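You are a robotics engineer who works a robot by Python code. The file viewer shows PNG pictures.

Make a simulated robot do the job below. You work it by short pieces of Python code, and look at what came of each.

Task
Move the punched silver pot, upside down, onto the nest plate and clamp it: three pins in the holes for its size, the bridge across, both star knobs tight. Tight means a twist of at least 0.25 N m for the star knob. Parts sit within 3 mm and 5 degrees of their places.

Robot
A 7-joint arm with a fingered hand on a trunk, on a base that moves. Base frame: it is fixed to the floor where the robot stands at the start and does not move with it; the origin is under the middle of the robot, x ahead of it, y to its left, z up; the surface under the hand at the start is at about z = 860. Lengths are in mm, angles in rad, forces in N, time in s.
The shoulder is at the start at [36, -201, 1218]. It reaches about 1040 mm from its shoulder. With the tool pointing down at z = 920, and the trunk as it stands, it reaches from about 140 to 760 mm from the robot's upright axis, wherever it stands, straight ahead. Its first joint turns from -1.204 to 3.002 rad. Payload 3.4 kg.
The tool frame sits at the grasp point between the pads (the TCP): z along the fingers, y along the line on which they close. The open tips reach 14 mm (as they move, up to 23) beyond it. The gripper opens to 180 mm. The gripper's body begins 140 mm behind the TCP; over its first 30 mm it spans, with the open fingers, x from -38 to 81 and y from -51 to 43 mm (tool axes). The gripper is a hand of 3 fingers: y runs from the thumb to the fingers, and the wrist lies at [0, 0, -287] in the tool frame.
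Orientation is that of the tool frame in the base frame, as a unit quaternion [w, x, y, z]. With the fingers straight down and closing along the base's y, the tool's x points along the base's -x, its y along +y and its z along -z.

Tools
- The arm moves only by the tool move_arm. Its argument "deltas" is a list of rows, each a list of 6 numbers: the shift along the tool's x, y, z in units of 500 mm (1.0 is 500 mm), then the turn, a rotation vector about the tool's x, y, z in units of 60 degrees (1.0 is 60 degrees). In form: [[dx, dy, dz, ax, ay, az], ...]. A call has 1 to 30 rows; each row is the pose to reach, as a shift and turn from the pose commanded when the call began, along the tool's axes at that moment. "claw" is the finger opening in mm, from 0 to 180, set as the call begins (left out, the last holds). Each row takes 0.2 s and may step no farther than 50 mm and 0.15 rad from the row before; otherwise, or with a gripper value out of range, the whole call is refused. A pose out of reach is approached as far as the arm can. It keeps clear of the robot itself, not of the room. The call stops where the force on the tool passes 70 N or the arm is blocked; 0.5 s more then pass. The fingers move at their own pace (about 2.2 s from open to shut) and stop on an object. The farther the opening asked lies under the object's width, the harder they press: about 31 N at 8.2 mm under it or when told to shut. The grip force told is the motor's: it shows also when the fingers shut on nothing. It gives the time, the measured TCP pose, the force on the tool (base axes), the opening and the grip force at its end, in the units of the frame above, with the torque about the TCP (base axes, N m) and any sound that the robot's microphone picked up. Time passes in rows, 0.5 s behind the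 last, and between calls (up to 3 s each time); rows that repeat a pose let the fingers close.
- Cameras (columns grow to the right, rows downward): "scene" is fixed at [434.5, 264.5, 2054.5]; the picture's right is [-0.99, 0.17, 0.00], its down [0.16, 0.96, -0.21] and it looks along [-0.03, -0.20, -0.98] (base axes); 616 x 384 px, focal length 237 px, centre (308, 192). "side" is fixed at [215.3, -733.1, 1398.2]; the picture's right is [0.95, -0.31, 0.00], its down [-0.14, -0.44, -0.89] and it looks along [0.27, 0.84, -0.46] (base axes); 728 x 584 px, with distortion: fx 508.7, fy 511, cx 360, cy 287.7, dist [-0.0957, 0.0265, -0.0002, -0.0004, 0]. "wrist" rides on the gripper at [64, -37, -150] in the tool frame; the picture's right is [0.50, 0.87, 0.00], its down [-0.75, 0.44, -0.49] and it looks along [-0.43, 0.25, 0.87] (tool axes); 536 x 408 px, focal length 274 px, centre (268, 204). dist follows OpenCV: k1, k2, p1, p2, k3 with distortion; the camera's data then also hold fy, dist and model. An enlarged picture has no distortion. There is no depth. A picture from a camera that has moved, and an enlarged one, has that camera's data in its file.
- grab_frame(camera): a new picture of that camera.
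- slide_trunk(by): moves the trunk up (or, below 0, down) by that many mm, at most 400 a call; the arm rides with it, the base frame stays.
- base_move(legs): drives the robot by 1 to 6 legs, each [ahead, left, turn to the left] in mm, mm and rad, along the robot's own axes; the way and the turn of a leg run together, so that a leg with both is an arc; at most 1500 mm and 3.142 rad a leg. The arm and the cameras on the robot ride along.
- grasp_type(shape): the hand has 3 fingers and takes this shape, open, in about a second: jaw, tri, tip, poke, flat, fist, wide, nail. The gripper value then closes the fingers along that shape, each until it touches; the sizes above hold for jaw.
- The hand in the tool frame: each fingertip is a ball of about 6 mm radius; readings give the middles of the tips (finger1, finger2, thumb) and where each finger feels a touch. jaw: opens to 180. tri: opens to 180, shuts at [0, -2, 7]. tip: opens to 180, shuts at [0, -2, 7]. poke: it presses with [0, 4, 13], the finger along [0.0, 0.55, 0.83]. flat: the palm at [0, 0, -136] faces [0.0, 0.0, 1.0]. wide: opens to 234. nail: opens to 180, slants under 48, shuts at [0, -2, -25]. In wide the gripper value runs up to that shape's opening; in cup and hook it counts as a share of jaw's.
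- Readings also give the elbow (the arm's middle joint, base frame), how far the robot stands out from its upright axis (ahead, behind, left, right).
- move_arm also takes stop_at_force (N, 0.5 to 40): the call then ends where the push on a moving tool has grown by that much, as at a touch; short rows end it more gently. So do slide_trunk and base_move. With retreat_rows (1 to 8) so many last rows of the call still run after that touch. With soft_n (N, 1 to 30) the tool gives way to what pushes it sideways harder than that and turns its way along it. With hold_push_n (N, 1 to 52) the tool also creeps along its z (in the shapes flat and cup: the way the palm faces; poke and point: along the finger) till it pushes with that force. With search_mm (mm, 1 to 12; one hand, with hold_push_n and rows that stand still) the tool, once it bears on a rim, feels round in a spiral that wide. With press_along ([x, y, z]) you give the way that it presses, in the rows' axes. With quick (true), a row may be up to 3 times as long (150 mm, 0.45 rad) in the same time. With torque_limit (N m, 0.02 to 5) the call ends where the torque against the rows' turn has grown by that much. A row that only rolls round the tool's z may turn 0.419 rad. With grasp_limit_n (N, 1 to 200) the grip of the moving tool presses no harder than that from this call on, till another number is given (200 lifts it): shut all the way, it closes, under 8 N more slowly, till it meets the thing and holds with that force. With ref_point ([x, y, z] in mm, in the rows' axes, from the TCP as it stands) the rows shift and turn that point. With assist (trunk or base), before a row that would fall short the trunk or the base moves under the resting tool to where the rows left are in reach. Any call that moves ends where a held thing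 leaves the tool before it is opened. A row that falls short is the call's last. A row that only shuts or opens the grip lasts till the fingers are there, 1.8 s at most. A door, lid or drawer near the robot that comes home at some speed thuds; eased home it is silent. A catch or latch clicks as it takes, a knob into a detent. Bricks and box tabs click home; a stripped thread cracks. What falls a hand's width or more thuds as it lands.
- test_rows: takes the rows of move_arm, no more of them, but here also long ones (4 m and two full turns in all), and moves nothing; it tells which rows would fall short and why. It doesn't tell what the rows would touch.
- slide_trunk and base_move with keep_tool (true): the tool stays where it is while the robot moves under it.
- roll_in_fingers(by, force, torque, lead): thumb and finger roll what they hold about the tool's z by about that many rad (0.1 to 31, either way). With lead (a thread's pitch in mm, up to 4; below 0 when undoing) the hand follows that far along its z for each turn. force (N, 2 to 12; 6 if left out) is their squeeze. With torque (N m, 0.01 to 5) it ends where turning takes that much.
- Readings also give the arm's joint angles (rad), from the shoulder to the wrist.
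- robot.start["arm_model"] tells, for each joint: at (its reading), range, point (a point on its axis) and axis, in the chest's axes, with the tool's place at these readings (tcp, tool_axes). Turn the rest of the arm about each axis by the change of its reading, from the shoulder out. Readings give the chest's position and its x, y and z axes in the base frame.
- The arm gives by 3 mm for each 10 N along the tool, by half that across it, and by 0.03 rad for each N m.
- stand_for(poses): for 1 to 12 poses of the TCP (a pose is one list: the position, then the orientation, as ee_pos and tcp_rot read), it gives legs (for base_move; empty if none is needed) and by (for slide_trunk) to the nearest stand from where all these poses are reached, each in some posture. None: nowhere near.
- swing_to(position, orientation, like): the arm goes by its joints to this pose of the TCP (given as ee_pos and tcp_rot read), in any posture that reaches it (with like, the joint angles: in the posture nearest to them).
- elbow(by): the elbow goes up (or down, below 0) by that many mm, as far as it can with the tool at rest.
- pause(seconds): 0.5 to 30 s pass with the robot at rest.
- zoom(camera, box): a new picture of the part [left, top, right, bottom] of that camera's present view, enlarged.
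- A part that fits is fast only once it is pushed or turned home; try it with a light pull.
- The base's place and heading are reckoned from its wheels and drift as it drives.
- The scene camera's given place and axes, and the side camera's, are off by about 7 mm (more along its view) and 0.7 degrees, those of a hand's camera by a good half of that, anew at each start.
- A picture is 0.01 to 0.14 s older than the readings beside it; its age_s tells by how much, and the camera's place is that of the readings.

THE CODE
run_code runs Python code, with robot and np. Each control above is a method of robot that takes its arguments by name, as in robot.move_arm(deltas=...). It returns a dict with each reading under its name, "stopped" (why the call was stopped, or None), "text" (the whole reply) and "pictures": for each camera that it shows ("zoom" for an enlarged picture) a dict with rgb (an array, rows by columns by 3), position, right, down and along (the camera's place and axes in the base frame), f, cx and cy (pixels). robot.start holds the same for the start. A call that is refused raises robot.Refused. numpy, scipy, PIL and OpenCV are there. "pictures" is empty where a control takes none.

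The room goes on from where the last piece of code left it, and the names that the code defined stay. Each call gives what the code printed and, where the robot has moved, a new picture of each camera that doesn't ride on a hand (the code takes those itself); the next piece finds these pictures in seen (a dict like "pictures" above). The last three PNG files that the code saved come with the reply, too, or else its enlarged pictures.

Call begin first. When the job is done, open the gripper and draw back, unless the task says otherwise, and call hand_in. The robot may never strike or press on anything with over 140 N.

Request:
begin()

```text
The code runs in /workdir/runs/start0.
clock: 0.0
ee_pos: [436.2, -335.7, 1245.2]
tcp_rot: [0.001, 0.002, 1.0, 0.001]
wrist_force: [-0.8, -0.2, 0.0]
torque: [-0.03, 0.02, -0.01]
gripper_width: 179.9
gripper_force: 0.1
shape: jaw
fingertips: [[82.9, 48.0, 5.9], [-82.8, 47.8, 7.4], [0.1, -96.0, 6.9]]
joint angles: [-0.035, 2.454, 0.194, 1.635, -0.696, 1.557, 1.763]
elbow: [94.1, -441.2, 1513.7]
trunk travel left (down, up): [-325.0, 217.0]
robot x, y, heading: [-1.0, -0.2, 0.0]
stands out: [529.0, 256.0, 239.0, 526.0]
chest position: [18.9, -5.4, 1218.2]
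chest axes: [[0.9985, 0.0003, -0.0542], [0.0, 1.0, 0.0049], [0.0542, -0.0049, 0.9985]]
at 0 s; pictures: scene, side
```

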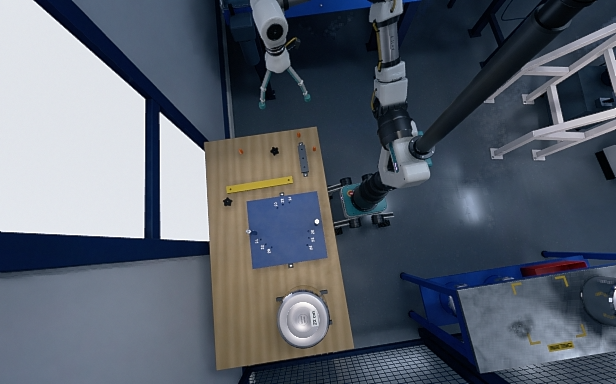

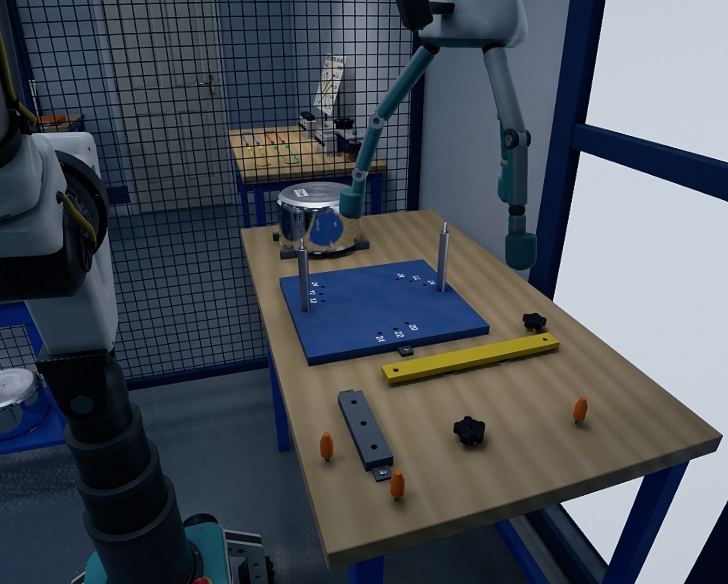

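```python
import numpy as np
from PIL import Image
print({k:v for k,v in robot.start.items() if k not in('pictures',)})
for c,p in robot.start['pictures'].items():
    print(c,{k:v for k,v in p.items() if k!='rgb'})
r=robot.zoom(camera='scene',box=[190,120,360,380])
print(r['text'])
Image.fromarray(r['pictures']['zoom']['rgb']).save('a.png')
r=robot.zoom(camera='scene',box=[270,280,340,355])
Image.fromarray(r['pictures']['zoom']['rgb']).save('b.png')
r=robot.grab_frame(camera='wrist')
print(r['text'], r['pictures'].keys())
Image.fromarray(r['pictures']['wrist']['rgb']).save('c.png')
```

```text
{'stopped': None, 'text': 'clock: 0.0\nee_pos: [436.2, -335.7, 1245.2]\ntcp_rot: [0.001, 0.002, 1.0, 0.001]\nwrist_force: [-0.8, -0.2, 0.0]\ntorque: [-0.03, 0.02, -0.01]\ngripper_width: 179.9\ngripper_force: 0.1\nshape: jaw\nfingertips: [[82.9, 48.0, 5.9], [-82.8, 47.8, 7.4], [0.1, -96.0, 6.9]]\njoint angles: [-0.035, 2.454, 0.194, 1.635, -0.696, 1.557, 1.763]\nelbow: [94.1, -441.2, 1513.7]\ntrunk travel left (down, up): [-325.0, 217.0]\nrobot x, y, heading: [-1.0, -0.2, 0.0]\nstands out: [529.0, 256.0, 239.0, 526.0]\nchest position: [18.9, -5.4, 1218.2]\nchest axes: [[0.9985, 0.0003, -0.0542], [0.0, 1.0, 0.0049], [0.0542, -0.0049, 0.9985]]', 'clock': 0.0, 'ee_pos': [436.2, -335.7, 1245.2], 'tcp_rot': [0.001, 0.002, 1.0, 0.001], 'wrist_force': [-0.8, -0.2, 0.0], 'torque': [-0.03, 0.02, -0.01], 'gripper_width': 179.9, 'gripper_force': 0.1, 'shape': 'jaw', 'fingertips': [[82.9, 48.0, 5.9], [-82.8, 47.8, 7.4], [0.1, -96.0, 6.9]], 'joint angles': [-0.035, 2.454, 0.194, 1.635, -0.696, 1.557, 1.763], 'elbow': [94.1, -441.2, 1513.7], 'trunk travel left (down, up)': [-325.0, 217.0], 'robot x, y, heading': [-1.0, -0.2, 0.0], 'stands out': [529.0, 256.0, 239.0, 526.0], 'chest position': [18.9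, -5.4, 1218.2], 'chest axes': [[0.9985, 0.0003, -0.0542], [0.0, 1.0, 0.0049], [0.0542, -0.0049, 0.9985]], 'arm_model': {'at': [-0.03473, 2.45341, 0.19391, 1.63555, -0.69569, 1.55648, 1.76313], 'range': [[-1.15192, 2.96706], [-0.40143, 2.56563], [-2.56563, 2.56563], [0.03491, 2.51327], [-2.86234, 2.86234], [-2.00713, 2.00713], [-3.00197, 3.00197]], 'point': [[17.5, -120.1, 1.1], [17.4, -195.0, 1.4], [20.3, -267.9, 90.9], [58.7, -433.2, 302.6], [173.1, -431.5, 332.1], [397.5, -320.6, 340.2], [400.6, -321.1, 285.3]], 'axis': [[-0.0003, -1.0, 0.0049], [-0.9995, 0.0004, 0.0327], [0.0251, -0.6313, 0.7751], [-0.172, 0.7611, 0.6254], [0.9811, 0.1895, 0.0392], [-0.1889, 0.9818, -0.0194], [0.0562, -0.0089, -0.9984]], 'slides': [False, False, False, False, False, False, False], 'tcp': [413.7, -323.2, 53.5], 'tool_axes': [[-0.9984, 0.0016, -0.0563], [0.0021, 1.0, -0.0088], [0.0562, -0.0089, -0.9984]]}}
scene {'position': array([ 434.5,  264.5, 2054.5]), 'right': array([-0.9859,  0.1672,  0.    ]), 'down': array([ 0.1636,  0.9649, -0.2052]), 'along': array([-0.0343, -0.2023, -0.9787]), 'f': 237.2, 'cx': 308.0, 'cy': 192.0, 'age_s': 0.094}
wrist {'position': array([ 372.3, -371.5, 1394.1]), 'right': array([-4.986e-01,  8.668e-01,  5.000e-04]), 'down': array([0.7543, 0.4337, 0.4928]), 'along': array([ 0.427 ,  0.2461, -0.8701]), 'f': 273.5, 'cx': 268.0, 'cy': 204.0, 'age_s': 0.065}
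side {'position': array([ 215.3, -733.1, 1398.2]), 'right': array([ 0.9516, -0.3073,  0.    ]), 'down': array([-0.1418, -0.4389, -0.8873]), 'along': array([ 0.2727,  0.8443, -0.4613]), 'f': 508.7, 'cx': 360.0, 'cy': 287.7, 'fy': 511.0, 'dist': array([-0.0957,  0.0265, -0.0002, -0.0004,  0.    ]), 'model': 'radial', 'age_s': 0.074}
1.48 times; it has an f, cx and cy of its own
taken dict_keys(['wrist'])
at 0 s; pictures: a.png, b.png, c.png
```

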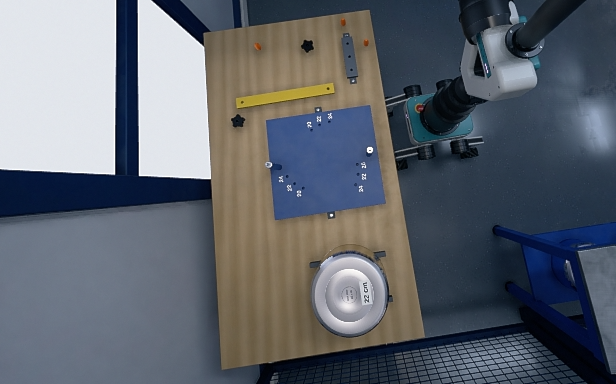

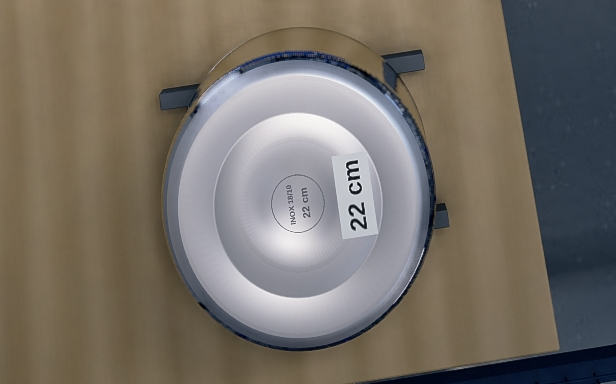

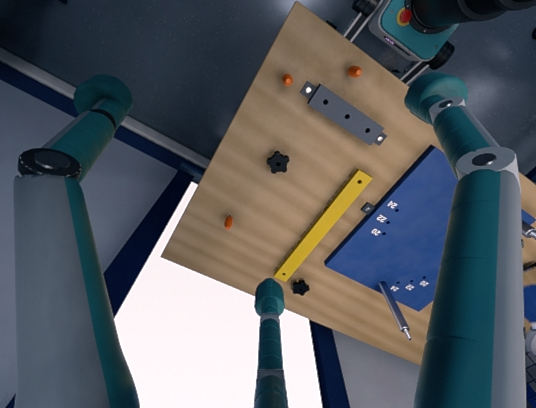

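```python
def Z(cam,box,fn):
    r=robot.zoom(camera=cam,box=box)
    p=r['pictures']['zoom']
    Image.fromarray(p['rgb']).save(fn)
    return p
z1=Z('side',[255,165,385,270],'a.png')
z2=Z('side',[270,210,500,380],'b.png')
z3=Z('side',[300,300,610,520],'c.png')
print({k:v for k,v in z1.items() if k!='rgb'}, z1['rgb'].shape)
```

```text
{'position': array([ 215.3, -733.1, 1398.2]), 'right': array([ 0.9516, -0.3073,  0.    ]), 'down': array([-0.1418, -0.4389, -0.8873]), 'along': array([ 0.2727,  0.8443, -0.4613]), 'f': 2798.8, 'cx': 586.1, 'cy': 678.2, 'age_s': 0.074} (581, 728, 3)
at 0 s; pictures: a.png, b.png, c.png
```

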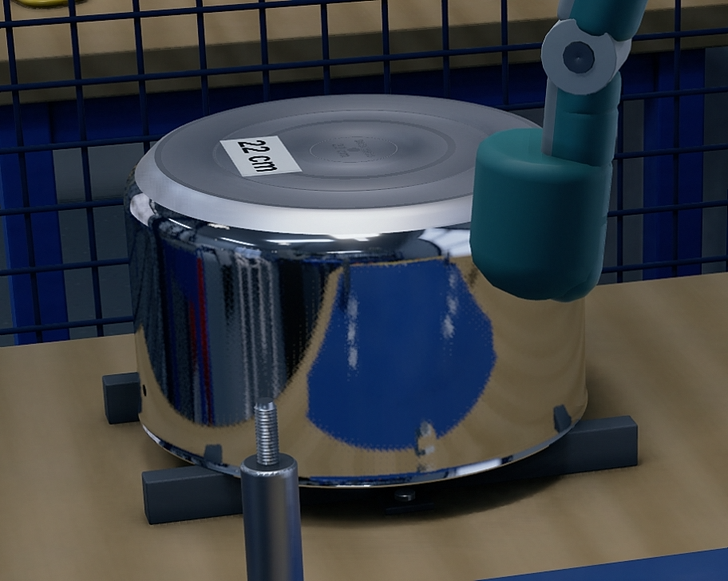

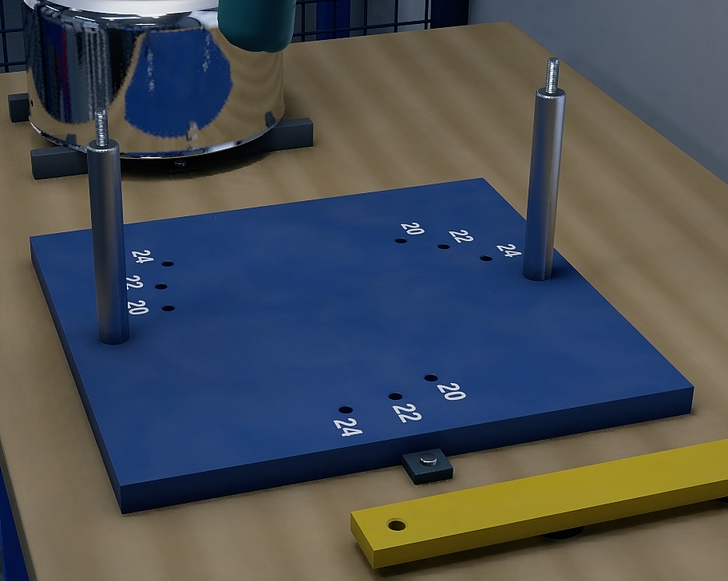

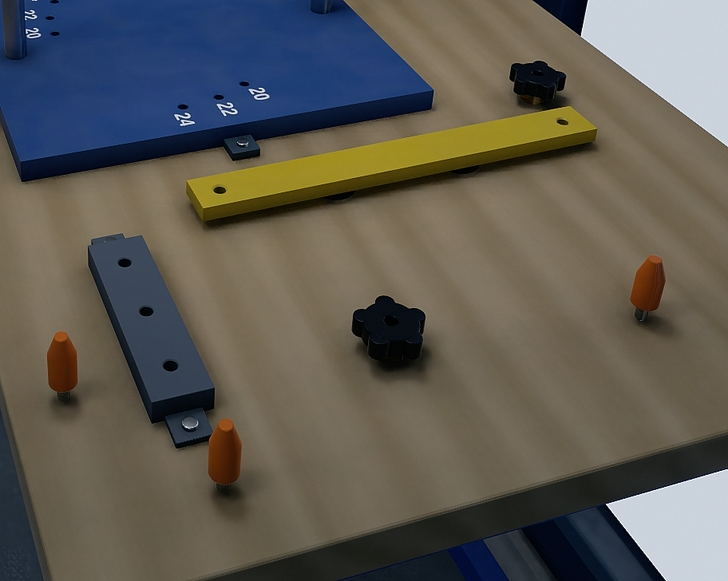

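```python
import cv2
from scipy.spatial.transform import Rotation as Rot
np.set_printoptions(precision=2,suppress=True,linewidth=160)
def ray(p,u,v):
    if 'dist' in p and p.get('dist') is not None:
        K=np.array([[p['f'],0,p['cx']],[0,p.get('fy',p['f']),p['cy']],[0,0,1]])
        x,y=cv2.undistortPoints(np.array([[[u,v]]],float),K,np.array(p['dist']))[0,0]
    else:
        x=(u-p['cx'])/p['f'];y=(v-p['cy'])/p['f']
    d=x*np.array(p['right'])+y*np.array(p['down'])+np.array(p['along'])
    return np.array(p['position'],float),d/np.linalg.norm(d)
def onz(p,u,v,z):
    o,d=ray(p,u,v); return o+d*(z-o[2])/d[2]
def tri(obs):
    A=np.zeros((3,3));b=np.zeros(3);R=[]
    for p,u,v in obs:
        o,d=ray(p,u,v);M=np.eye(3)-np.outer(d,d);A+=M;b+=M@o;R.append((o,M))
    X=np.linalg.solve(A,b)
    return X,[round(float(np.linalg.norm(M@(X-o))),2) for o,M in R]
def proj(p,X):
    d=np.array(X,float)-p['position']
    z=d@p['along']
    return np.array([p['cx']+p['f']*(d@p['right'])/z,p['cy']+p['f']*(d@p['down'])/z])
s1=Z('scene',[235,180,340,280],'a.png')
s2=Z('scene',[215,120,330,215],'b.png')
s3=Z('side',[0,340,90,470],'c.png')
for n,(u,v) in dict(h22a=(395,397),h22b=(161,287),h22c=(443,247),postL=(114,340),postR=(537,275),c1=(121,487),c2=(693,388),c3=(483,178),c4=(30,238)).items():
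    print(n,onz(z2,u,v,878))
for n,(u,v) in dict(p1=(65,400),p2=(225,490),p3=(641,320),k1=(390,365),k2=(535,108)).items():
    print(n,onz(z3,u,v,860))
```

```text
h22a [534.67  34.62 878.  ]
h22b [433.1 217.  878. ]
h22c [642.35 213.9  878.  ]
postL [386.37 155.47 878.  ]
postR [687.92 153.41 878.  ]
c1 [354.48  -6.25 878.  ]
c2 [713.41 -12.16 878.  ]
c3 [720.04 316.4  878.  ]
c4 [360.21 320.4  878.  ]
p1 [ 329.93 -232.8   860.  ]
p2 [ 398.48 -323.97  860.  ]
p3 [ 711.34 -283.19  860.  ]
k1 [ 532.91 -268.    860.  ]
k2 [799.98 -38.7  860.  ]
at 0 s; pictures: a.png, b.png, c.png
```

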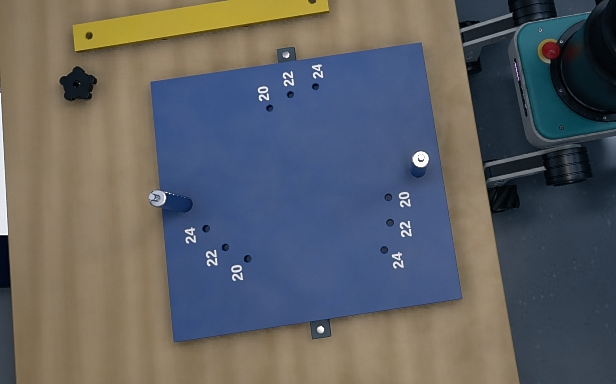

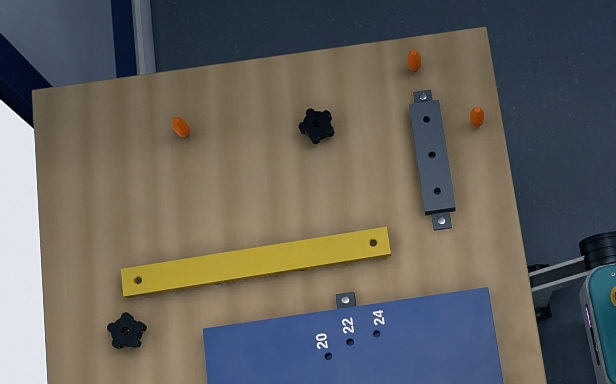

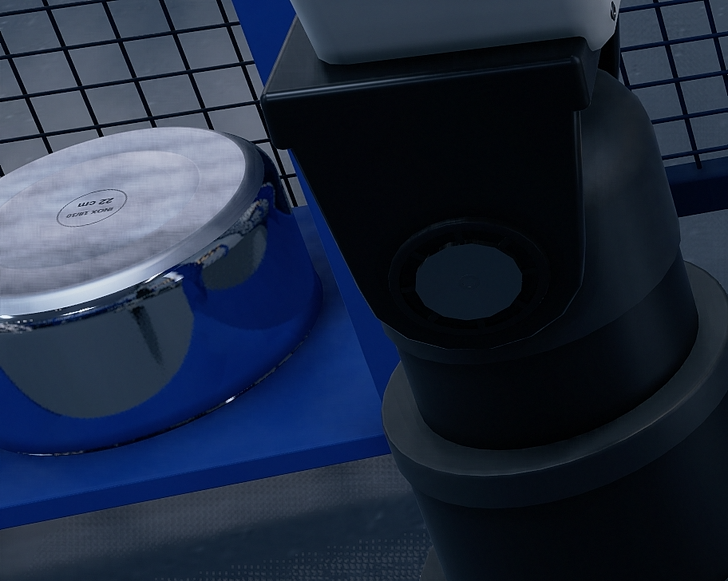

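```python
def q2R(q): return Rot.from_quat([q[1],q[2],q[3],q[0]])
def R2q(R):
    x,y,z,w=R.as_quat(); return [float(w),float(x),float(y),float(z)]
DOWN=Rot.from_matrix(np.array([[-1,0,0],[0,1,0],[0,0,-1.]]))
def down(yaw_deg): return Rot.from_euler('z',yaw_deg,degrees=True)*DOWN
S={'r':robot.start}
def upd(r):
    S['r']=r; return r
def pose():
    r=S['r']; return np.array(r['ee_pos'],float),q2R(r['tcp_rot'])
def show(r=None,keys=('ee_pos','tcp_rot','wrist_force','torque','gripper_width','gripper_force','stopped')):
    r=r or S['r']; print({k:r.get(k) for k in keys})
def hold(n=1,**kw): return upd(robot.move_arm(deltas=[[0]*6]*n,**kw))
r=upd(robot.grasp_type(shape='tip'))
r=hold(3,claw=16)
print(r['text'])
Image.fromarray(robot.grab_frame(camera='wrist')['pictures']['wrist']['rgb']).save('a.png')
Z('side',[340,0,560,280],'b.png')
Z('scene',[235,20,335,120],'c.png');
```

```text
clock: 5.0
ee_pos: [434.9, -334.7, 1246.8]
tcp_rot: [0.0, 0.002, 1.0, 0.001]
wrist_force: [0.2, 0.1, 0.1]
mean force: [-0.03, 0.17, -0.07]
torque: [-0.02, 0.01, 0.03]
gripper_width: 16.2
gripper_force: 0.1
shape: tip
fingertips: [[13.6, 7.5, 7.9], [-13.4, 7.2, 8.0], [0.3, -13.3, 6.5]]
joint angles: [-0.033, 2.454, 0.194, 1.635, -0.693, 1.559, 1.765]
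elbow: [93.9, -439.7, 1521.1]
joints allow a turn about the tool's z of: [1.222, -5.061]
trunk travel left (down, up): [-325.0, 217.0]
robot x, y, heading: [-1.0, -0.2, 0.0]
stands out: [497.0, 256.0, 239.0, 526.0]
chest position: [18.9, -5.3, 1218.2]
chest axes: [[0.9985, 0.0003, -0.0542], [0.0, 1.0, 0.0048], [0.0542, -0.0048, 0.9985]]
at 5 s; pictures: scene, side, a.png, b.png, c.png
```

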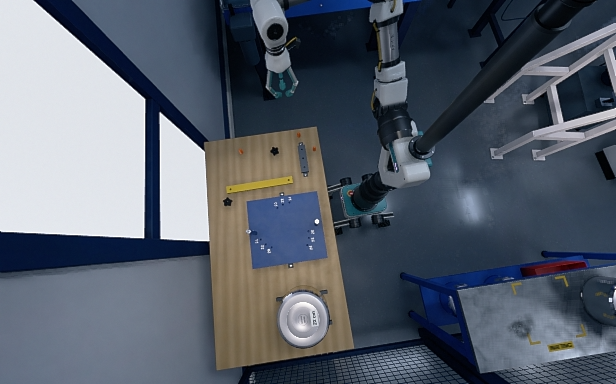

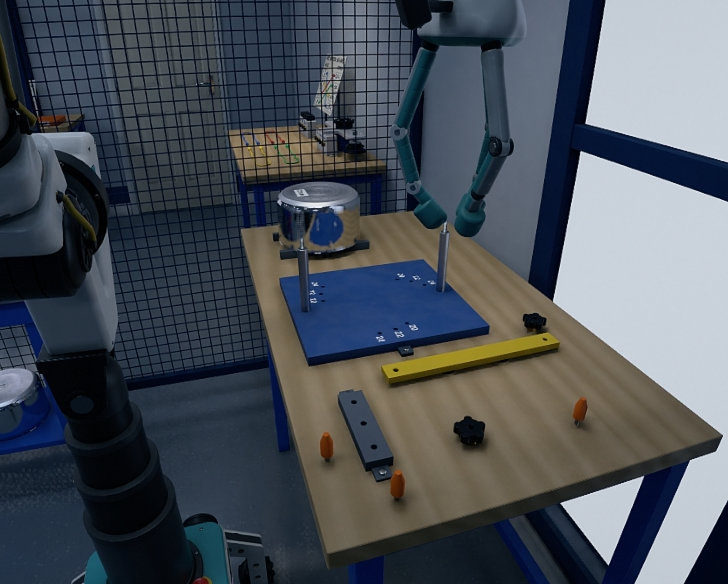

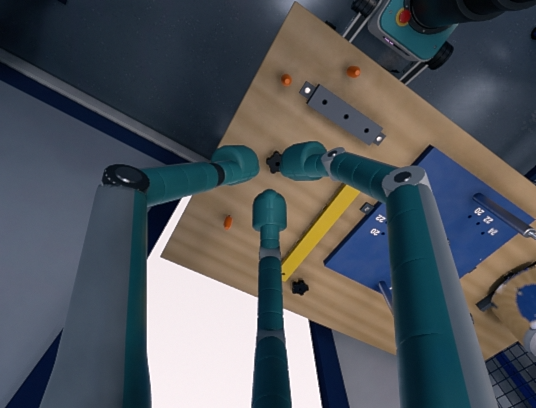

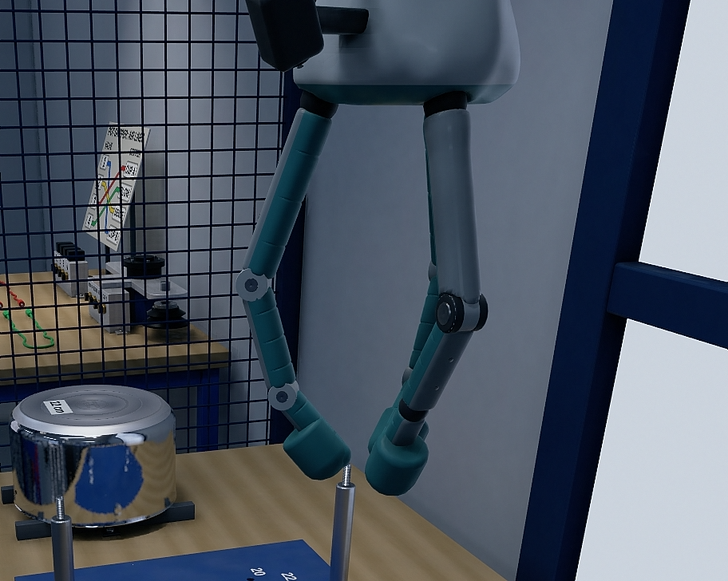

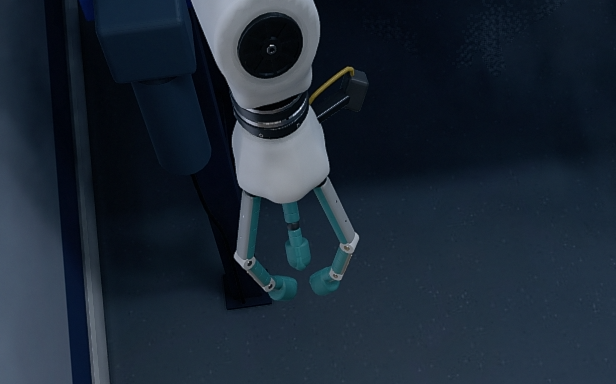

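```python
ims=[]
for sh,w in (('jaw',16),('tri',16),('nail',16),('jaw',36)):
    upd(robot.grasp_type(shape=sh)); r=hold(3,claw=w)
    print(sh,r['fingertips'],r['gripper_width'],r['ee_pos'])
    ims.append(robot.zoom(camera='side',box=[370,90,540,260])['pictures']['zoom']['rgb'])
Image.fromarray(np.vstack([np.hstack(ims[:2]),np.hstack(ims[2:])])).save('a.png')
```

```text
jaw [[12.1, 6.2, 7.9], [-11.7, 7.1, 6.2], [-0.4, -14.4, 7.0]] 16.5 [434.9, -334.8, 1246.9]
tri [[11.7, 6.7, 6.3], [-12.5, 6.0, 6.9], [-0.1, -14.3, 6.9]] 15.3 [434.9, -334.8, 1246.9]
nail [[11.9, 7.0, -24.9], [-11.6, 6.6, -24.8], [-0.3, -14.0, -25.1]] 15.5 [434.9, -334.8, 1246.9]
jaw [[21.1, 11.9, 7.0], [-21.5, 12.3, 6.3], [-0.4, -23.5, 7.2]] 35.5 [434.9, -334.8, 1246.9]
at 21 s; pictures: scene, side, a.png
```

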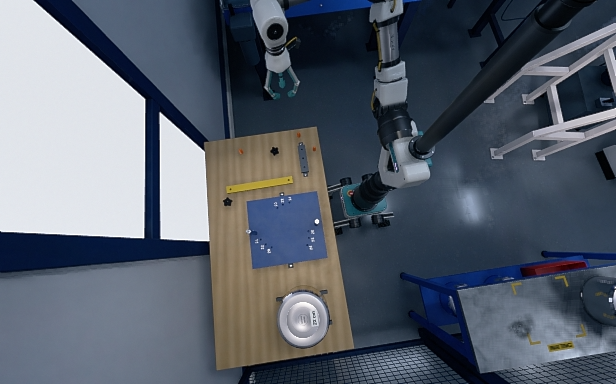

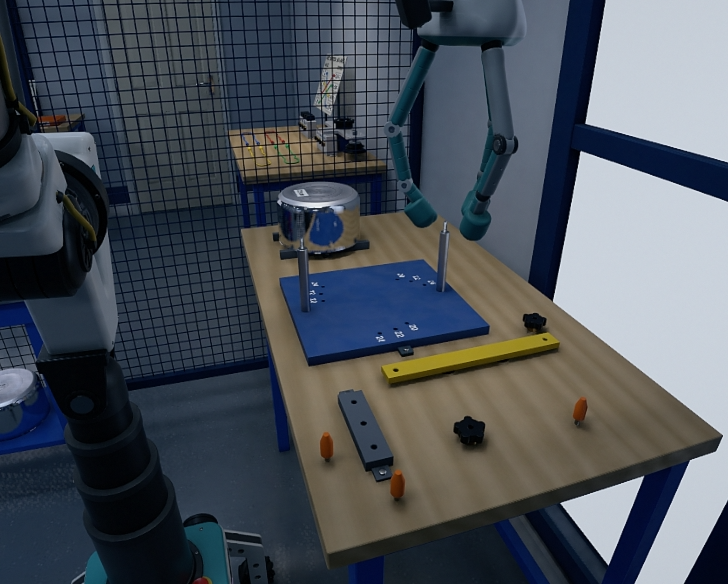

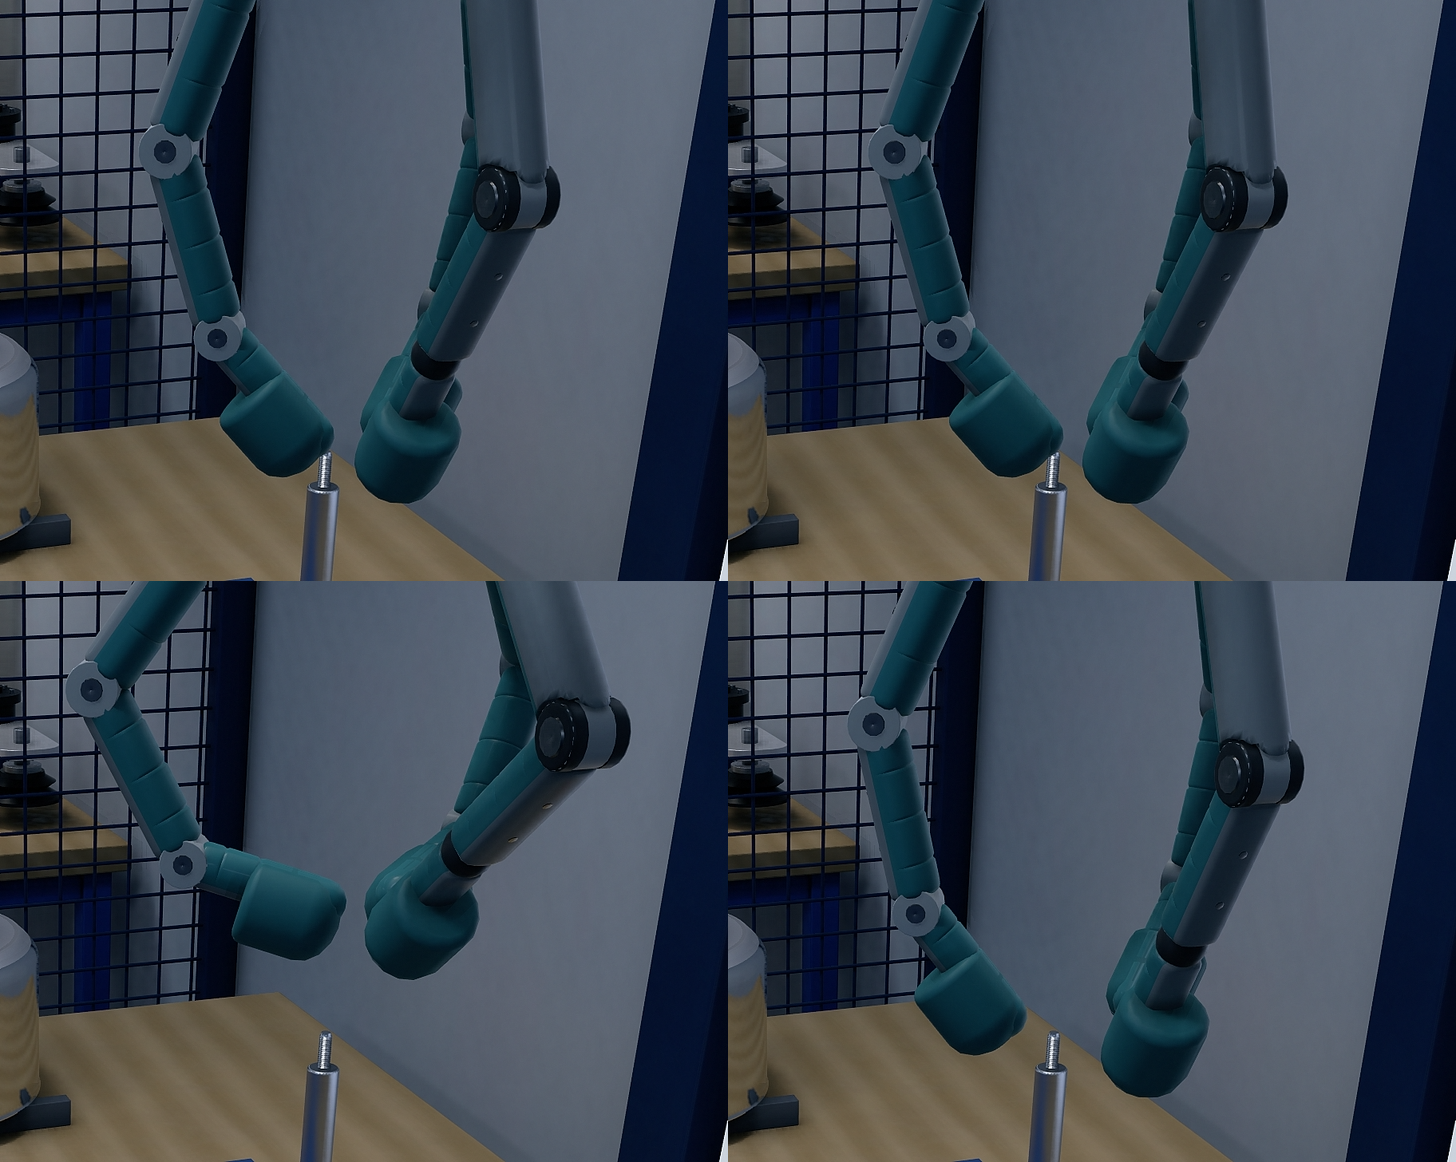

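```python
upd(robot.grasp_type(shape='jaw'))
def P(x,y,z,yaw=0): return [x,y,z]+R2q(down(yaw))
pins=[P(330,-233,890),P(398,-324,890),P(711,-283,890)]
holes=[P(535,35,900),P(433,217,900),P(642,214,900)]
pot=[P(510,560,970),P(510,560,1170),P(537,155,1170)]
kn=[P(533,-268,880),P(800,-39,880),P(386,155,1040),P(688,153,1040),P(688,153,1100)]
for n,ps in (('pins',pins+holes),('pot',pot),('kn',kn),('pins+kn',pins+holes+kn),('all',pins+holes[2:]+pot+kn)):
    r=robot.stand_for(poses=ps); print(n,r['text'])
def rows_to(p1,R1,p0=None,R0=None,step=40,astep=0.12,n=None):
    if p0 is None: p0,R0=pose()
    d=R0.inv().apply(np.array(p1,float)-p0); rv=(R0.inv()*R1).as_rotvec()
    if n is None: n=int(max(1,np.ceil(np.linalg.norm(d)/step),np.ceil(np.linalg.norm(rv)/astep)))
    return [list(np.r_[d*(i+1)/n/500,rv*(i+1)/n/(np.pi/3)]) for i in range(n)]
for q in pins+holes+kn:
    r=robot.test_rows(deltas=rows_to(q[:3],down(0),n=4)); print(q[:3],r['text'])
```

```text
pins legs: [[75.0, 75.0, 0.0]]
by: -200.0
pot legs: [[225.0, 300.0, 0.0]]
by: 0.0
kn legs: [[150.0, 75.0, 0.0]]
by: 0.0
pins+kn legs: [[150.0, 150.0, 0.0]]
by: 0.0
all legs: [[150.0, 300.0, 0.0]]
by: 0.0
[330, -233, 890] every row is in reach
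fingertips at the last pose, as now bent (base frame): [[275.0, -201.0, 881.0], [385.0, -201.0, 881.0], [331.0, -297.0, 881.0]]
[398, -324, 890] every row is in reach
fingertips at the last pose, as now bent (base frame): [[343.0, -291.0, 881.0], [455.0, -291.0, 881.0], [399.0, -389.0, 881.0]]
[711, -283, 890] would fall short: row 4 (row 4: joint 1, 2 at its end (1 is at the shoulder); short by 46.0 mm and 0.0 rad; another posture of the arm reaches the last pose; with assist the robot looks for a place from which the rows are in reach)
fingertips at the last pose, as now bent (base frame): [[655.0, -250.0, 881.0], [769.0, -249.0, 881.0], [712.0, -348.0, 881.0]]
[535, 35, 900] would fall short: row 3, 4 (row 3: joint 1, 2 at its end (1 is at the shoulder); short by 12.0 mm and 0.0 rad; another posture of the arm reaches the last pose; with assist the robot looks for a place from which the rows are in reach)
fingertips at the last pose, as now bent (base frame): [[477.0, 68.0, 890.0], [593.0, 68.0, 891.0], [535.0, -32.0, 891.0]]
[433, 217, 900] would fall short: row 3, 4 (row 3: joint 1, 2 at its end (1 is at the shoulder); short by 138.0 mm and 0.0 rad; another posture of the arm reaches the last pose; with assist the robot looks for a place from which the rows are in reach)
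fingertips at the last pose, as now bent (base frame): [[373.0, 251.0, 890.0], [491.0, 251.0, 890.0], [433.0, 149.0, 890.0]]
[642, 214, 900] would fall short: row 2, 3, 4 (row 2: joint 1, 2 at its end (1 is at the shoulder); short by 23.0 mm and 0.0 rad; another posture of the arm reaches the last pose; with assist the robot looks for a place from which the rows are in reach)
fingertips at the last pose, as now bent (base frame): [[582.0, 248.0, 890.0], [700.0, 249.0, 890.0], [642.0, 145.0, 890.0]]
[533, -268, 880] every row is in reach
fingertips at the last pose, as now bent (base frame): [[474.0, -233.0, 871.0], [594.0, -233.0, 871.0], [534.0, -338.0, 871.0]]
[800, -39, 880] would fall short: row 3, 4 (row 3: joint 1, 2 at its end (1 is at the shoulder); short by 113.0 mm and 0.0 rad; the last pose is in reach with the trunk moved by -100.0 mm; with assist the robot looks for a place from which the rows are in reach)
fingertips at the last pose, as now bent (base frame): [[739.0, -3.0, 871.0], [861.0, -3.0, 871.0], [800.0, -109.0, 871.0]]
[386, 155, 1040] would fall short: row 3, 4 (row 3: joint 2 at its end (1 is at the shoulder); short by 77.0 mm and 0.0 rad; another posture of the arm reaches the last pose; with assist the robot looks for a place from which the rows are in reach)
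fingertips at the last pose, as now bent (base frame): [[324.0, 191.0, 1030.0], [446.0, 191.0, 1030.0], [386.0, 83.0, 1030.0]]
[688, 153, 1040] would fall short: row 2, 3, 4 (row 2: joint 2 at its end (1 is at the shoulder); short by 23.0 mm and 0.0 rad; another posture of the arm reaches the last pose; with assist the robot looks for a place from which the rows are in reach)
fingertips at the last pose, as now bent (base frame): [[625.0, 190.0, 1030.0], [749.0, 190.0, 1030.0], [688.0, 81.0, 1030.0]]
[688, 153, 1100] would fall short: row 2, 3, 4 (row 2: joint 2 at its end (1 is at the shoulder); short by 31.0 mm and 0.0 rad; the last pose is in reach with the trunk moved by 100.0 mm; with assist the robot looks for a place from which the rows are in reach)
fingertips at the last pose, as now bent (base frame): [[624.0, 191.0, 1090.0], [750.0, 191.0, 1090.0], [688.0, 80.0, 1090.0]]
at 23 s; pictures: scene, side
```

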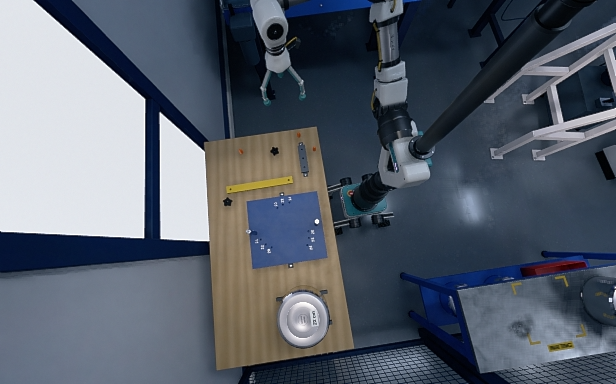

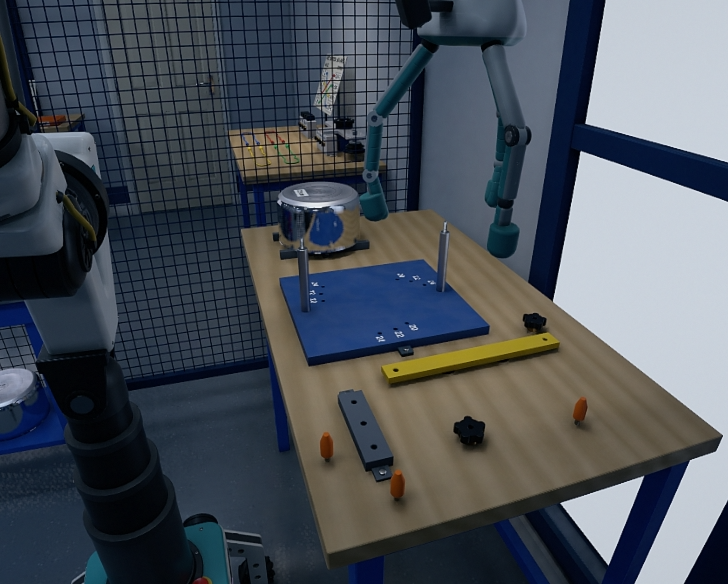

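```python
sc=seen['scene']; sd=seen['side']
a=Z('scene',[310,160,470,330],'a.png')
Z('side',[0,300,330,584],'b.png')
for n,uv,z in (('cartfoot',(403,275),0),('cartfoot2',(413,315),0),('carttop',(458,290),860),('tabc1',(317,127),860),('tabc2',(353,348),860),('tabc3',(204,142),860),('tabc4',(216,369),860),('wheel',(335,185),60),('wheel2',(338,230),60),('wheel3',(388,222),60)):
    print(n,onz(sc,*uv,z))
print('table leg', onz(sd,283,450,0))
AM=robot.start['arm_model']
AT=np.array(AM['at']);PT=np.array(AM['point']);AX=np.array(AM['axis']);AX/=np.linalg.norm(AX,axis=1)[:,None];RG=np.array(AM['range'])
TCP0=np.array(AM['tcp']);TR0=Rot.from_matrix(np.array(AM['tool_axes']).T).as_matrix()
def fk(q):
    R=np.eye(3);t=np.zeros(3);pts=[];axs=[]
    for i in range(7):
        pts.append(R@PT[i]+t);axs.append(R@AX[i])
        Ri=Rot.from_rotvec(AX[i]*(q[i]-AT[i])).as_matrix()
        t=t+R@(PT[i]-Ri@PT[i]);R=R@Ri
    return R@TCP0+t,R@TR0,np.array(pts),np.array(axs)
def chest(r=None):
    r=r or S['r']; return np.array(r['chest position']),np.array(r['chest axes']).T
def ik(p,Rm,q0,cp,cR,it=150):
    pc=cR.T@(np.array(p,float)-cp);Rc=cR.T@Rm
    q=np.array(q0,float);mid=RG.mean(1);half=(RG[:,1]-RG[:,0])/2
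    for k in range(it):
        x,R,pts,axs=fk(q)
        e=np.r_[(pc-x)/300,Rot.from_matrix(Rc@R.T).as_rotvec()]
        J=np.vstack([np.cross(axs,x-pts).T/300,axs.T])
        Jp=J.T@np.linalg.inv(J@J.T+1e-3*np.eye(6))
        g=-((q-mid)/half)**5*0.3*(k<it-15)
        dq=Jp@e+(np.eye(7)-Jp@J)@g
        dq*=min(1,0.3/np.abs(dq).max())
        q=np.clip(q+dq,RG[:,0],RG[:,1])
    x,R,pts,axs=fk(q)
    return q,np.linalg.norm(pc-x),cp+cR@pts[3]
cp,cR=chest()
x,R,pts,_=fk(S['r']['joint angles']);print(cp+cR@x,cp+cR@pts[3])
for off in ([100,200,0],[130,300,0],[130,300,100]):
    print(off)
    for q in pins+holes+pot+kn:
        qq,err,el=ik(q[:3],down(0).as_matrix(),AT,cp+np.array(off),cR,it=80)
        print('  ',q[:3],qq,round(err,1),el.round())
```

```text
cartfoot [-292.86  660.14    0.  ]
cartfoot2 [-296.13  968.95    0.  ]
carttop [-228.38  603.8   860.  ]
tabc1 [ 283.59 -331.63  860.  ]
tabc2 [312.5  762.19 860.  ]
tabc3 [ 898.64 -347.15  860.  ]
tabc4 [930.71 742.44 860.  ]
wheel [ 124.14 -169.7    60.  ]
wheel2 [172.69 212.1   60.  ]
wheel3 [-252.64  217.11   60.  ]
table leg [367.82 672.23   0.  ]
[ 433.96 -327.77 1249.18] [  93.48 -439.26 1515.77]
[100, 200, 0]
   [330, -233, 890] [ 0.67  2.1  -1.09  2.29 -1.48  1.    1.84] 0.0 [  49. -346. 1365.]
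   [398, -324, 890] [ 0.49  2.03 -0.95  1.94 -1.31  1.02  1.57] 0.0 [  91. -358. 1357.]
   [711, -283, 890] [-0.97  2.35  0.25  1.11 -0.72  1.05  1.39] 0.0 [ 388. -269. 1334.]
   [535, 35, 900] [-0.85  2.48  0.59  2.   -1.24  0.93  2.53] 0.0 [ 399. -224. 1392.]
   [433, 217, 900] [-1.15  2.57  1.15  2.12 -1.45  1.16  3.  ] 68.2 [ 457. -185. 1327.]
   [642, 214, 900] [-1.15  2.57  1.08  1.53 -1.27  1.19  2.63] 123.6 [ 458. -186. 1325.]
   [510, 560, 970] [-1.04  2.57  1.16  1.62 -1.12  1.05  3.  ] 394.5 [ 443. -185. 1363.]
   [510, 560, 1170] [-0.8   2.57  1.29  1.43 -0.78  1.31  2.99] 377.7 [ 398. -184. 1435.]
   [537, 155, 1170] [-0.66  2.57  1.07  1.73 -0.86  1.47  2.56] 16.6 [ 370. -186. 1463.]
   [533, -268, 880] [-0.4   1.99 -0.03  1.73 -1.23  1.02  1.73] 0.0 [ 234. -352. 1343.]
   [800, -39, 880] [-1.15  2.57  0.66  0.98 -0.86  1.14  1.8 ] 75.5 [ 457. -193. 1314.]
   [386, 155, 1040] [-0.61  2.57  0.97  2.3  -0.98  1.08  2.95] 8.9 [ 359. -188. 1472.]
   [688, 153, 1040] [-1.09  2.57  1.16  1.37 -1.14  1.44  2.4 ] 65.6 [ 450. -185. 1347.]
   [688, 153, 1100] [-1.02  2.57  1.18  1.31 -1.09  1.53  2.37] 71.2 [ 439. -185. 1370.]
[130, 300, 0]
   [330, -233, 890] [ 0.82  2.21 -1.33  2.09 -1.35  0.98  1.44] 0.0 [  30. -228. 1371.]
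   [398, -324, 890] [ 0.61  2.06 -1.16  1.73 -1.19  1.01  1.23] 0.0 [  96. -255. 1355.]
   [711, -283, 890] [-0.96  2.27  0.1   0.99 -0.59  1.07  1.14] 0.0 [ 396. -192. 1324.]
   [535, 35, 900] [-0.64  2.26  0.33  2.08 -1.29  0.93  2.34] 0.0 [ 350. -191. 1393.]
   [433, 217, 900] [-0.93  2.57  0.83  2.33 -1.44  0.95  3.  ] 5.9 [ 457.  -90. 1386.]
   [642, 214, 900] [-1.12  2.57  0.92  1.7  -1.25  1.12  2.55] 13.7 [ 484.  -89. 1331.]
   [510, 560, 970] [-1.02  2.57  1.17  1.76 -1.14  1.07  3.  ] 285.2 [ 470.  -85. 1370.]
   [510, 560, 1170] [-0.76  2.57  1.29  1.56 -0.78  1.34  2.96] 268.1 [ 418.  -84. 1446.]
   [537, 155, 1170] [-0.37  2.46  0.73  1.91 -0.79  1.41  2.35] 0.0 [ 317. -126. 1493.]
   [533, -268, 880] [-0.09  1.89 -0.36  1.59 -1.22  1.09  1.46] 0.0 [ 211. -269. 1323.]
   [800, -39, 880] [-1.13  2.55  0.48  1.06 -0.77  1.08  1.63] 0.0 [ 480. -103. 1316.]
   [386, 155, 1040] [-0.23  2.43  0.53  2.49 -0.94  1.01  2.66] 0.0 [ 278. -140. 1499.]
   [688, 153, 1040] [-0.83  2.57  0.79  1.55 -0.97  1.28  2.23] 0.5 [ 440.  -91. 1413.]
   [688, 153, 1100] [-0.77  2.57  0.83  1.5  -0.93  1.39  2.2 ] 1.4 [ 427.  -90. 1431.]
[130, 300, 100]
   [330, -233, 890] [ 0.4   2.06 -1.29  2.01 -1.38  0.6   1.5 ] 0.0 [ 122. -254. 1467.]
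   [398, -324, 890] [ 0.39  1.93 -1.17  1.66 -1.18  0.78  1.23] 0.0 [ 143. -271. 1422.]
   [711, -283, 890] [-1.15  2.35  0.    0.96 -0.32  0.89  1.01] 15.9 [ 430. -175. 1385.]
   [535, 35, 900] [-0.91  2.33  0.34  2.01 -1.44  0.73  2.45] 0.0 [ 407. -172. 1448.]
   [433, 217, 900] [-1.15  2.57  0.65  2.51  1.04 -0.95  0.55] 70.8 [ 487.  -94. 1413.]
   [642, 214, 900] [-1.15  2.57  0.8   1.65 -1.31  0.92  2.57] 72.3 [ 487.  -91. 1417.]
   [510, 560, 970] [-1.15  2.57  1.13  1.78 -1.39  1.04  3.  ] 321.2 [ 487.  -86. 1426.]
   [510, 560, 1170] [-0.89  2.57  1.25  1.68 -0.96  1.21  3.  ] 271.0 [ 447.  -84. 1508.]
   [537, 155, 1170] [-0.51  2.45  0.68  2.04 -0.94  1.21  2.45] 0.0 [ 351. -131. 1567.]
   [533, -268, 880] [ 0.17  1.53 -0.46  1.5  -1.59  1.22  1.52] 0.0 [ 198. -284. 1290.]
   [800, -39, 880] [-1.15  2.57  0.32  1.03 -0.57  0.88  1.54] 82.7 [ 484. -102. 1407.]
   [386, 155, 1040] [-0.61  2.47  0.6   2.51 -1.35  0.89  3.  ] 3.3 [ 380. -127. 1546.]
   [688, 153, 1040] [-0.98  2.57  0.76  1.59 -1.08  1.11  2.28] 2.4 [ 466.  -92. 1470.]
   [688, 153, 1100] [-0.88  2.57  0.77  1.58 -1.01  1.21  2.25] 0.8 [ 450.  -91. 1498.]
at 23 s; pictures: a.png, b.png
```

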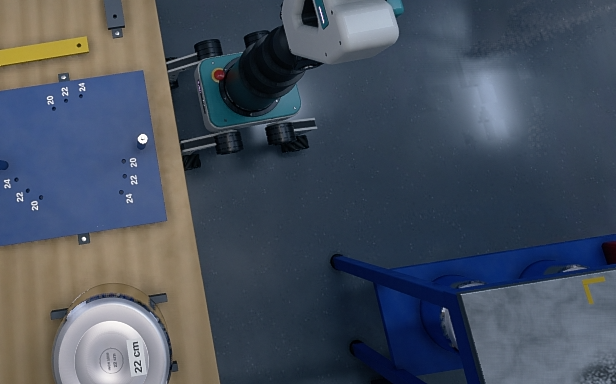

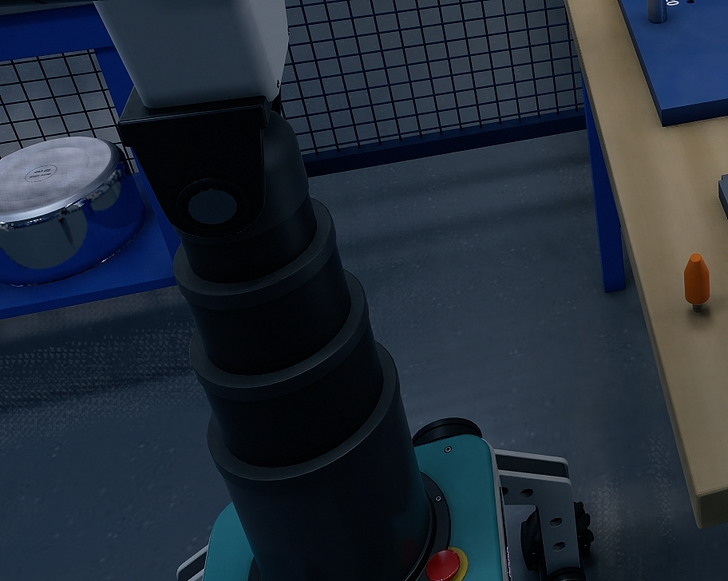

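```python
def margin(q): return np.minimum(q-RG[:,0],RG[:,1]-q)
rng=np.random.default_rng(0)
off=np.array([100,280,0])
for tgt in ([537,155,950],[510,560,1000]):
    sol=[]
    for k in range(25):
        q0=rng.uniform(RG[:,0],RG[:,1])
        qq,err,el=ik(tgt,down(0).as_matrix(),q0,cp+off,cR,it=70)
        if err<1: sol.append((qq,el))
    print(tgt)
    for qq,el in sorted(sol,key=lambda s:s[0][0]): print('  ',qq,el.round(),margin(qq)[:6].min().round(2))
print(pts)
```

```text
[537, 155, 950]
   [-0.85  2.45  0.89  2.35  1.81 -1.08 -0.15] [ 395. -145. 1397.] 0.11
   [-0.8   2.53  0.7   1.99 -1.14  1.01  2.56] [ 400. -124. 1413.] 0.03
   [-0.8   2.53  0.7   1.99 -1.14  1.01  2.56] [ 400. -124. 1413.] 0.03
   [-0.8   2.53  0.7   1.99 -1.14  1.01  2.56] [ 400. -124. 1413.] 0.03
   [ 1.64  0.83 -1.54  1.97 -1.54  1.61 -3.  ] [ 421. -182. 1223.] 0.4
   [ 1.64  0.83 -1.54  1.97 -1.54  1.6  -3.  ] [ 421. -182. 1225.] 0.4
   [ 1.65  0.83 -1.55  1.97 -1.54  1.6  -3.  ] [ 420. -182. 1226.] 0.41
   [ 1.73  0.83 -1.65  1.97 -1.5   1.54 -3.  ] [ 419. -182. 1246.] 0.47
   [ 1.78  0.86 -1.68  2.35  1.65 -1.5  -0.08] [ 410. -190. 1258.] 0.16
   [ 1.84  0.82 -1.79  1.97 -1.45  1.46  2.7 ] [ 418. -179. 1273.] 0.54
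[510, 560, 1000]
   [ 1.71 -0.25 -1.48  1.19 -1.51  1.66 -3.  ] [ 500.  205. 1253.] 0.15
   [ 1.87 -0.21 -1.59  1.6   1.81 -1.49  0.23] [ 495.  193. 1308.] 0.19
   [ 1.87 -0.21 -1.59  1.6   1.81 -1.49  0.23] [ 495.  193. 1308.] 0.19
   [ 1.87 -0.21 -1.59  1.6   1.81 -1.49  0.23] [ 495.  193. 1308.] 0.19
   [ 2.05 -0.27 -1.91  1.22 -1.01  1.32  2.92] [ 471.  212. 1359.] 0.13
   [ 2.06 -0.27 -1.92  1.22 -0.99  1.31  2.91] [ 469.  212. 1362.] 0.13
   [ 2.08 -0.28 -1.94  1.23 -0.97  1.3   2.9 ] [ 467.  214. 1366.] 0.12
   [ 2.09 -0.28 -1.96  1.23 -0.95  1.28  2.9 ] [ 465.  215. 1369.] 0.12
   [ 2.1  -0.28 -1.98  1.23 -0.92  1.27  2.89] [ 462.  216. 1374.] 0.12
[[  17.5  -120.1     1.1 ]
 [  17.4  -195.      1.4 ]
 [  20.15 -267.67   91.09]
 [  58.19 -432.39  303.31]
 [ 172.51 -430.55  333.13]
 [ 396.81 -319.49  341.77]
 [ 399.85 -320.02  286.87]]
at 23 s; pictures: none, as the robot has not moved
```

```python
qn=np.array([1.9,0.85,-1.8,1.97,-1.4,1.4,2.7])
for off in ([120,290,0],[120,200,0]):
  print(off)
  for q in pins+holes+pot+kn:
    qq,err,el=ik(q[:3],down(60).as_matrix(),qn-np.array([0,0,0,0,0,0,1]),cp+np.array(off),cR,it=80)
    print('  ',q[:3],qq,round(err,1),el.round(),margin(qq).min().round(2))
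```

```text
[120, 290, 0]
   [330, -233, 890] [ 0.91  2.17 -1.34  2.1  -1.41  1.05  0.45] 0.0 [  17. -246. 1348.] 0.4
   [398, -324, 890] [ 0.84  1.99 -1.23  1.73 -1.32  1.14  0.26] 0.0 [  73. -274. 1317.] 0.58
   [711, -283, 890] [ 1.54  1.1  -1.56  0.89 -1.56  1.5   0.31] 0.0 [ 358. -240. 1202.] 0.51
   [535, 35, 900] [ 1.57  1.19 -1.59  2.05 -1.62  1.52  1.38] 0.0 [ 329. -256. 1208.] 0.47
   [433, 217, 900] [ 1.7   0.7  -1.75  2.28 -1.61  1.43  2.1 ] 0.0 [ 471. -134. 1237.] 0.23
   [642, 214, 900] [ 1.68  0.61 -1.73  1.65 -1.53  1.44  1.55] 0.0 [ 489. -106. 1232.] 0.57
   [510, 560, 970] [ 1.86 -0.22 -1.74  1.3  -1.28  1.42  2.01] 0.0 [ 515.  206. 1300.] 0.18
   [510, 560, 1170] [ 2.25 -0.23 -1.72  1.12 -0.89  1.59  1.83] 0.0 [ 457.  207. 1430.] 0.18
   [537, 155, 1170] [ 2.26  0.8  -1.75  1.84 -1.07  1.73  1.56] 0.0 [ 393. -165. 1387.] 0.28
   [533, -268, 880] [ 1.13  1.59 -1.22  1.57 -1.56  1.43  0.51] 0.0 [ 181. -296. 1217.] 0.58
   [800, -39, 880] [ 1.58  0.74 -1.64  0.95 -1.54  1.47  0.74] 0.0 [ 461. -147. 1202.] 0.54
   [386, 155, 1040] [ 2.07  0.94 -1.67  2.43 -1.2   1.55  1.99] 0.0 [ 386. -202. 1323.] 0.09
   [688, 153, 1040] [ 1.94  0.67 -1.78  1.48 -1.32  1.59  1.32] 0.0 [ 464. -124. 1313.] 0.42
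   [688, 153, 1100] [ 2.06  0.64 -1.81  1.43 -1.24  1.65  1.28] 0.0 [ 456. -116. 1348.] 0.36
[120, 200, 0]
   [330, -233, 890] [ 0.88  2.12 -1.25  2.32 -1.52  1.08  0.78] 0.0 [  34. -345. 1343.] 0.19
   [398, -324, 890] [ 0.84  1.99 -1.18  1.98 -1.42  1.15  0.54] 0.0 [  73. -364. 1319.] 0.54
   [711, -283, 890] [ 1.56  1.1  -1.58  1.14 -1.57  1.5   0.56] 0.0 [ 358. -330. 1204.] 0.51
   [535, 35, 900] [ 1.65  0.95 -1.68  2.05 -1.6   1.48  1.62] 0.0 [ 405. -296. 1220.] 0.46
   [433, 217, 900] [ 1.75  0.4  -1.78  2.14 -1.56  1.37  2.25] 0.0 [ 521. -122. 1258.] 0.37
   [642, 214, 900] [ 1.69  0.39 -1.75  1.54 -1.5   1.42  1.66] 0.0 [ 524. -119. 1238.] 0.59
   [510, 560, 970] [ 1.8  -0.4  -1.69  0.94 -1.33  1.51  1.91] 44.9 [ 494.  179. 1274.] 0.0
   [510, 560, 1170] [ 2.23 -0.4  -1.74  0.71 -0.87  1.68  1.73] 64.9 [ 440.  179. 1408.] 0.0
   [537, 155, 1170] [ 2.26  0.58 -1.75  1.77 -1.02  1.65  1.69] 0.0 [ 433. -185. 1414.] 0.36
   [533, -268, 880] [ 1.2   1.54 -1.27  1.78 -1.61  1.46  0.76] 0.0 [ 198. -384. 1209.] 0.55
   [800, -39, 880] [ 1.59  0.63 -1.66  1.02 -1.53  1.46  0.91] 0.0 [ 485. -203. 1204.] 0.54
   [386, 155, 1040] [ 2.12  0.6  -1.71  2.32 -1.17  1.41  2.18] 0.0 [ 453. -193. 1373.] 0.19
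   [688, 153, 1040] [ 1.94  0.48 -1.78  1.42 -1.28  1.56  1.43] 0.0 [ 497. -149. 1323.] 0.45
   [688, 153, 1100] [ 2.05  0.45 -1.8   1.36 -1.19  1.62  1.39] 0.0 [ 487. -141. 1359.] 0.39
at 23 s; pictures: none, as the robot has not moved
```

```python
r=upd(robot.base_move(legs=[[110,280,0]]))
print(r['text'])
```

```text
clock: 26.0
ee_pos: [546.6, -74.4, 1241.2]
tcp_rot: [0.0, 0.001, 1.0, 0.008]
wrist_force: [0.2, -0.8, 0.7]
torque: [0.16, 0.03, -0.01]
gripper_width: 179.4
gripper_force: 0.0
shape: jaw
fingertips: [[83.0, 49.2, 6.9], [-83.5, 48.4, 7.0], [0.2, -95.9, 7.0]]
joint angles: [-0.03, 2.445, 0.188, 1.634, -0.698, 1.56, 1.758]
elbow: [205.2, -168.9, 1512.8]
trunk travel left (down, up): [-325.0, 217.0]
robot x, y, heading: [111.9, 274.2, 0.005]
stands out: [528.0, 273.0, 251.0, 542.0]
chest position: [129.4, 257.7, 1219.2]
chest axes: [[0.9985, 0.0016, -0.0543], [-0.0009, 0.9999, 0.0139], [0.0543, -0.0138, 0.9984]]
at 26 s; pictures: scene, side
```

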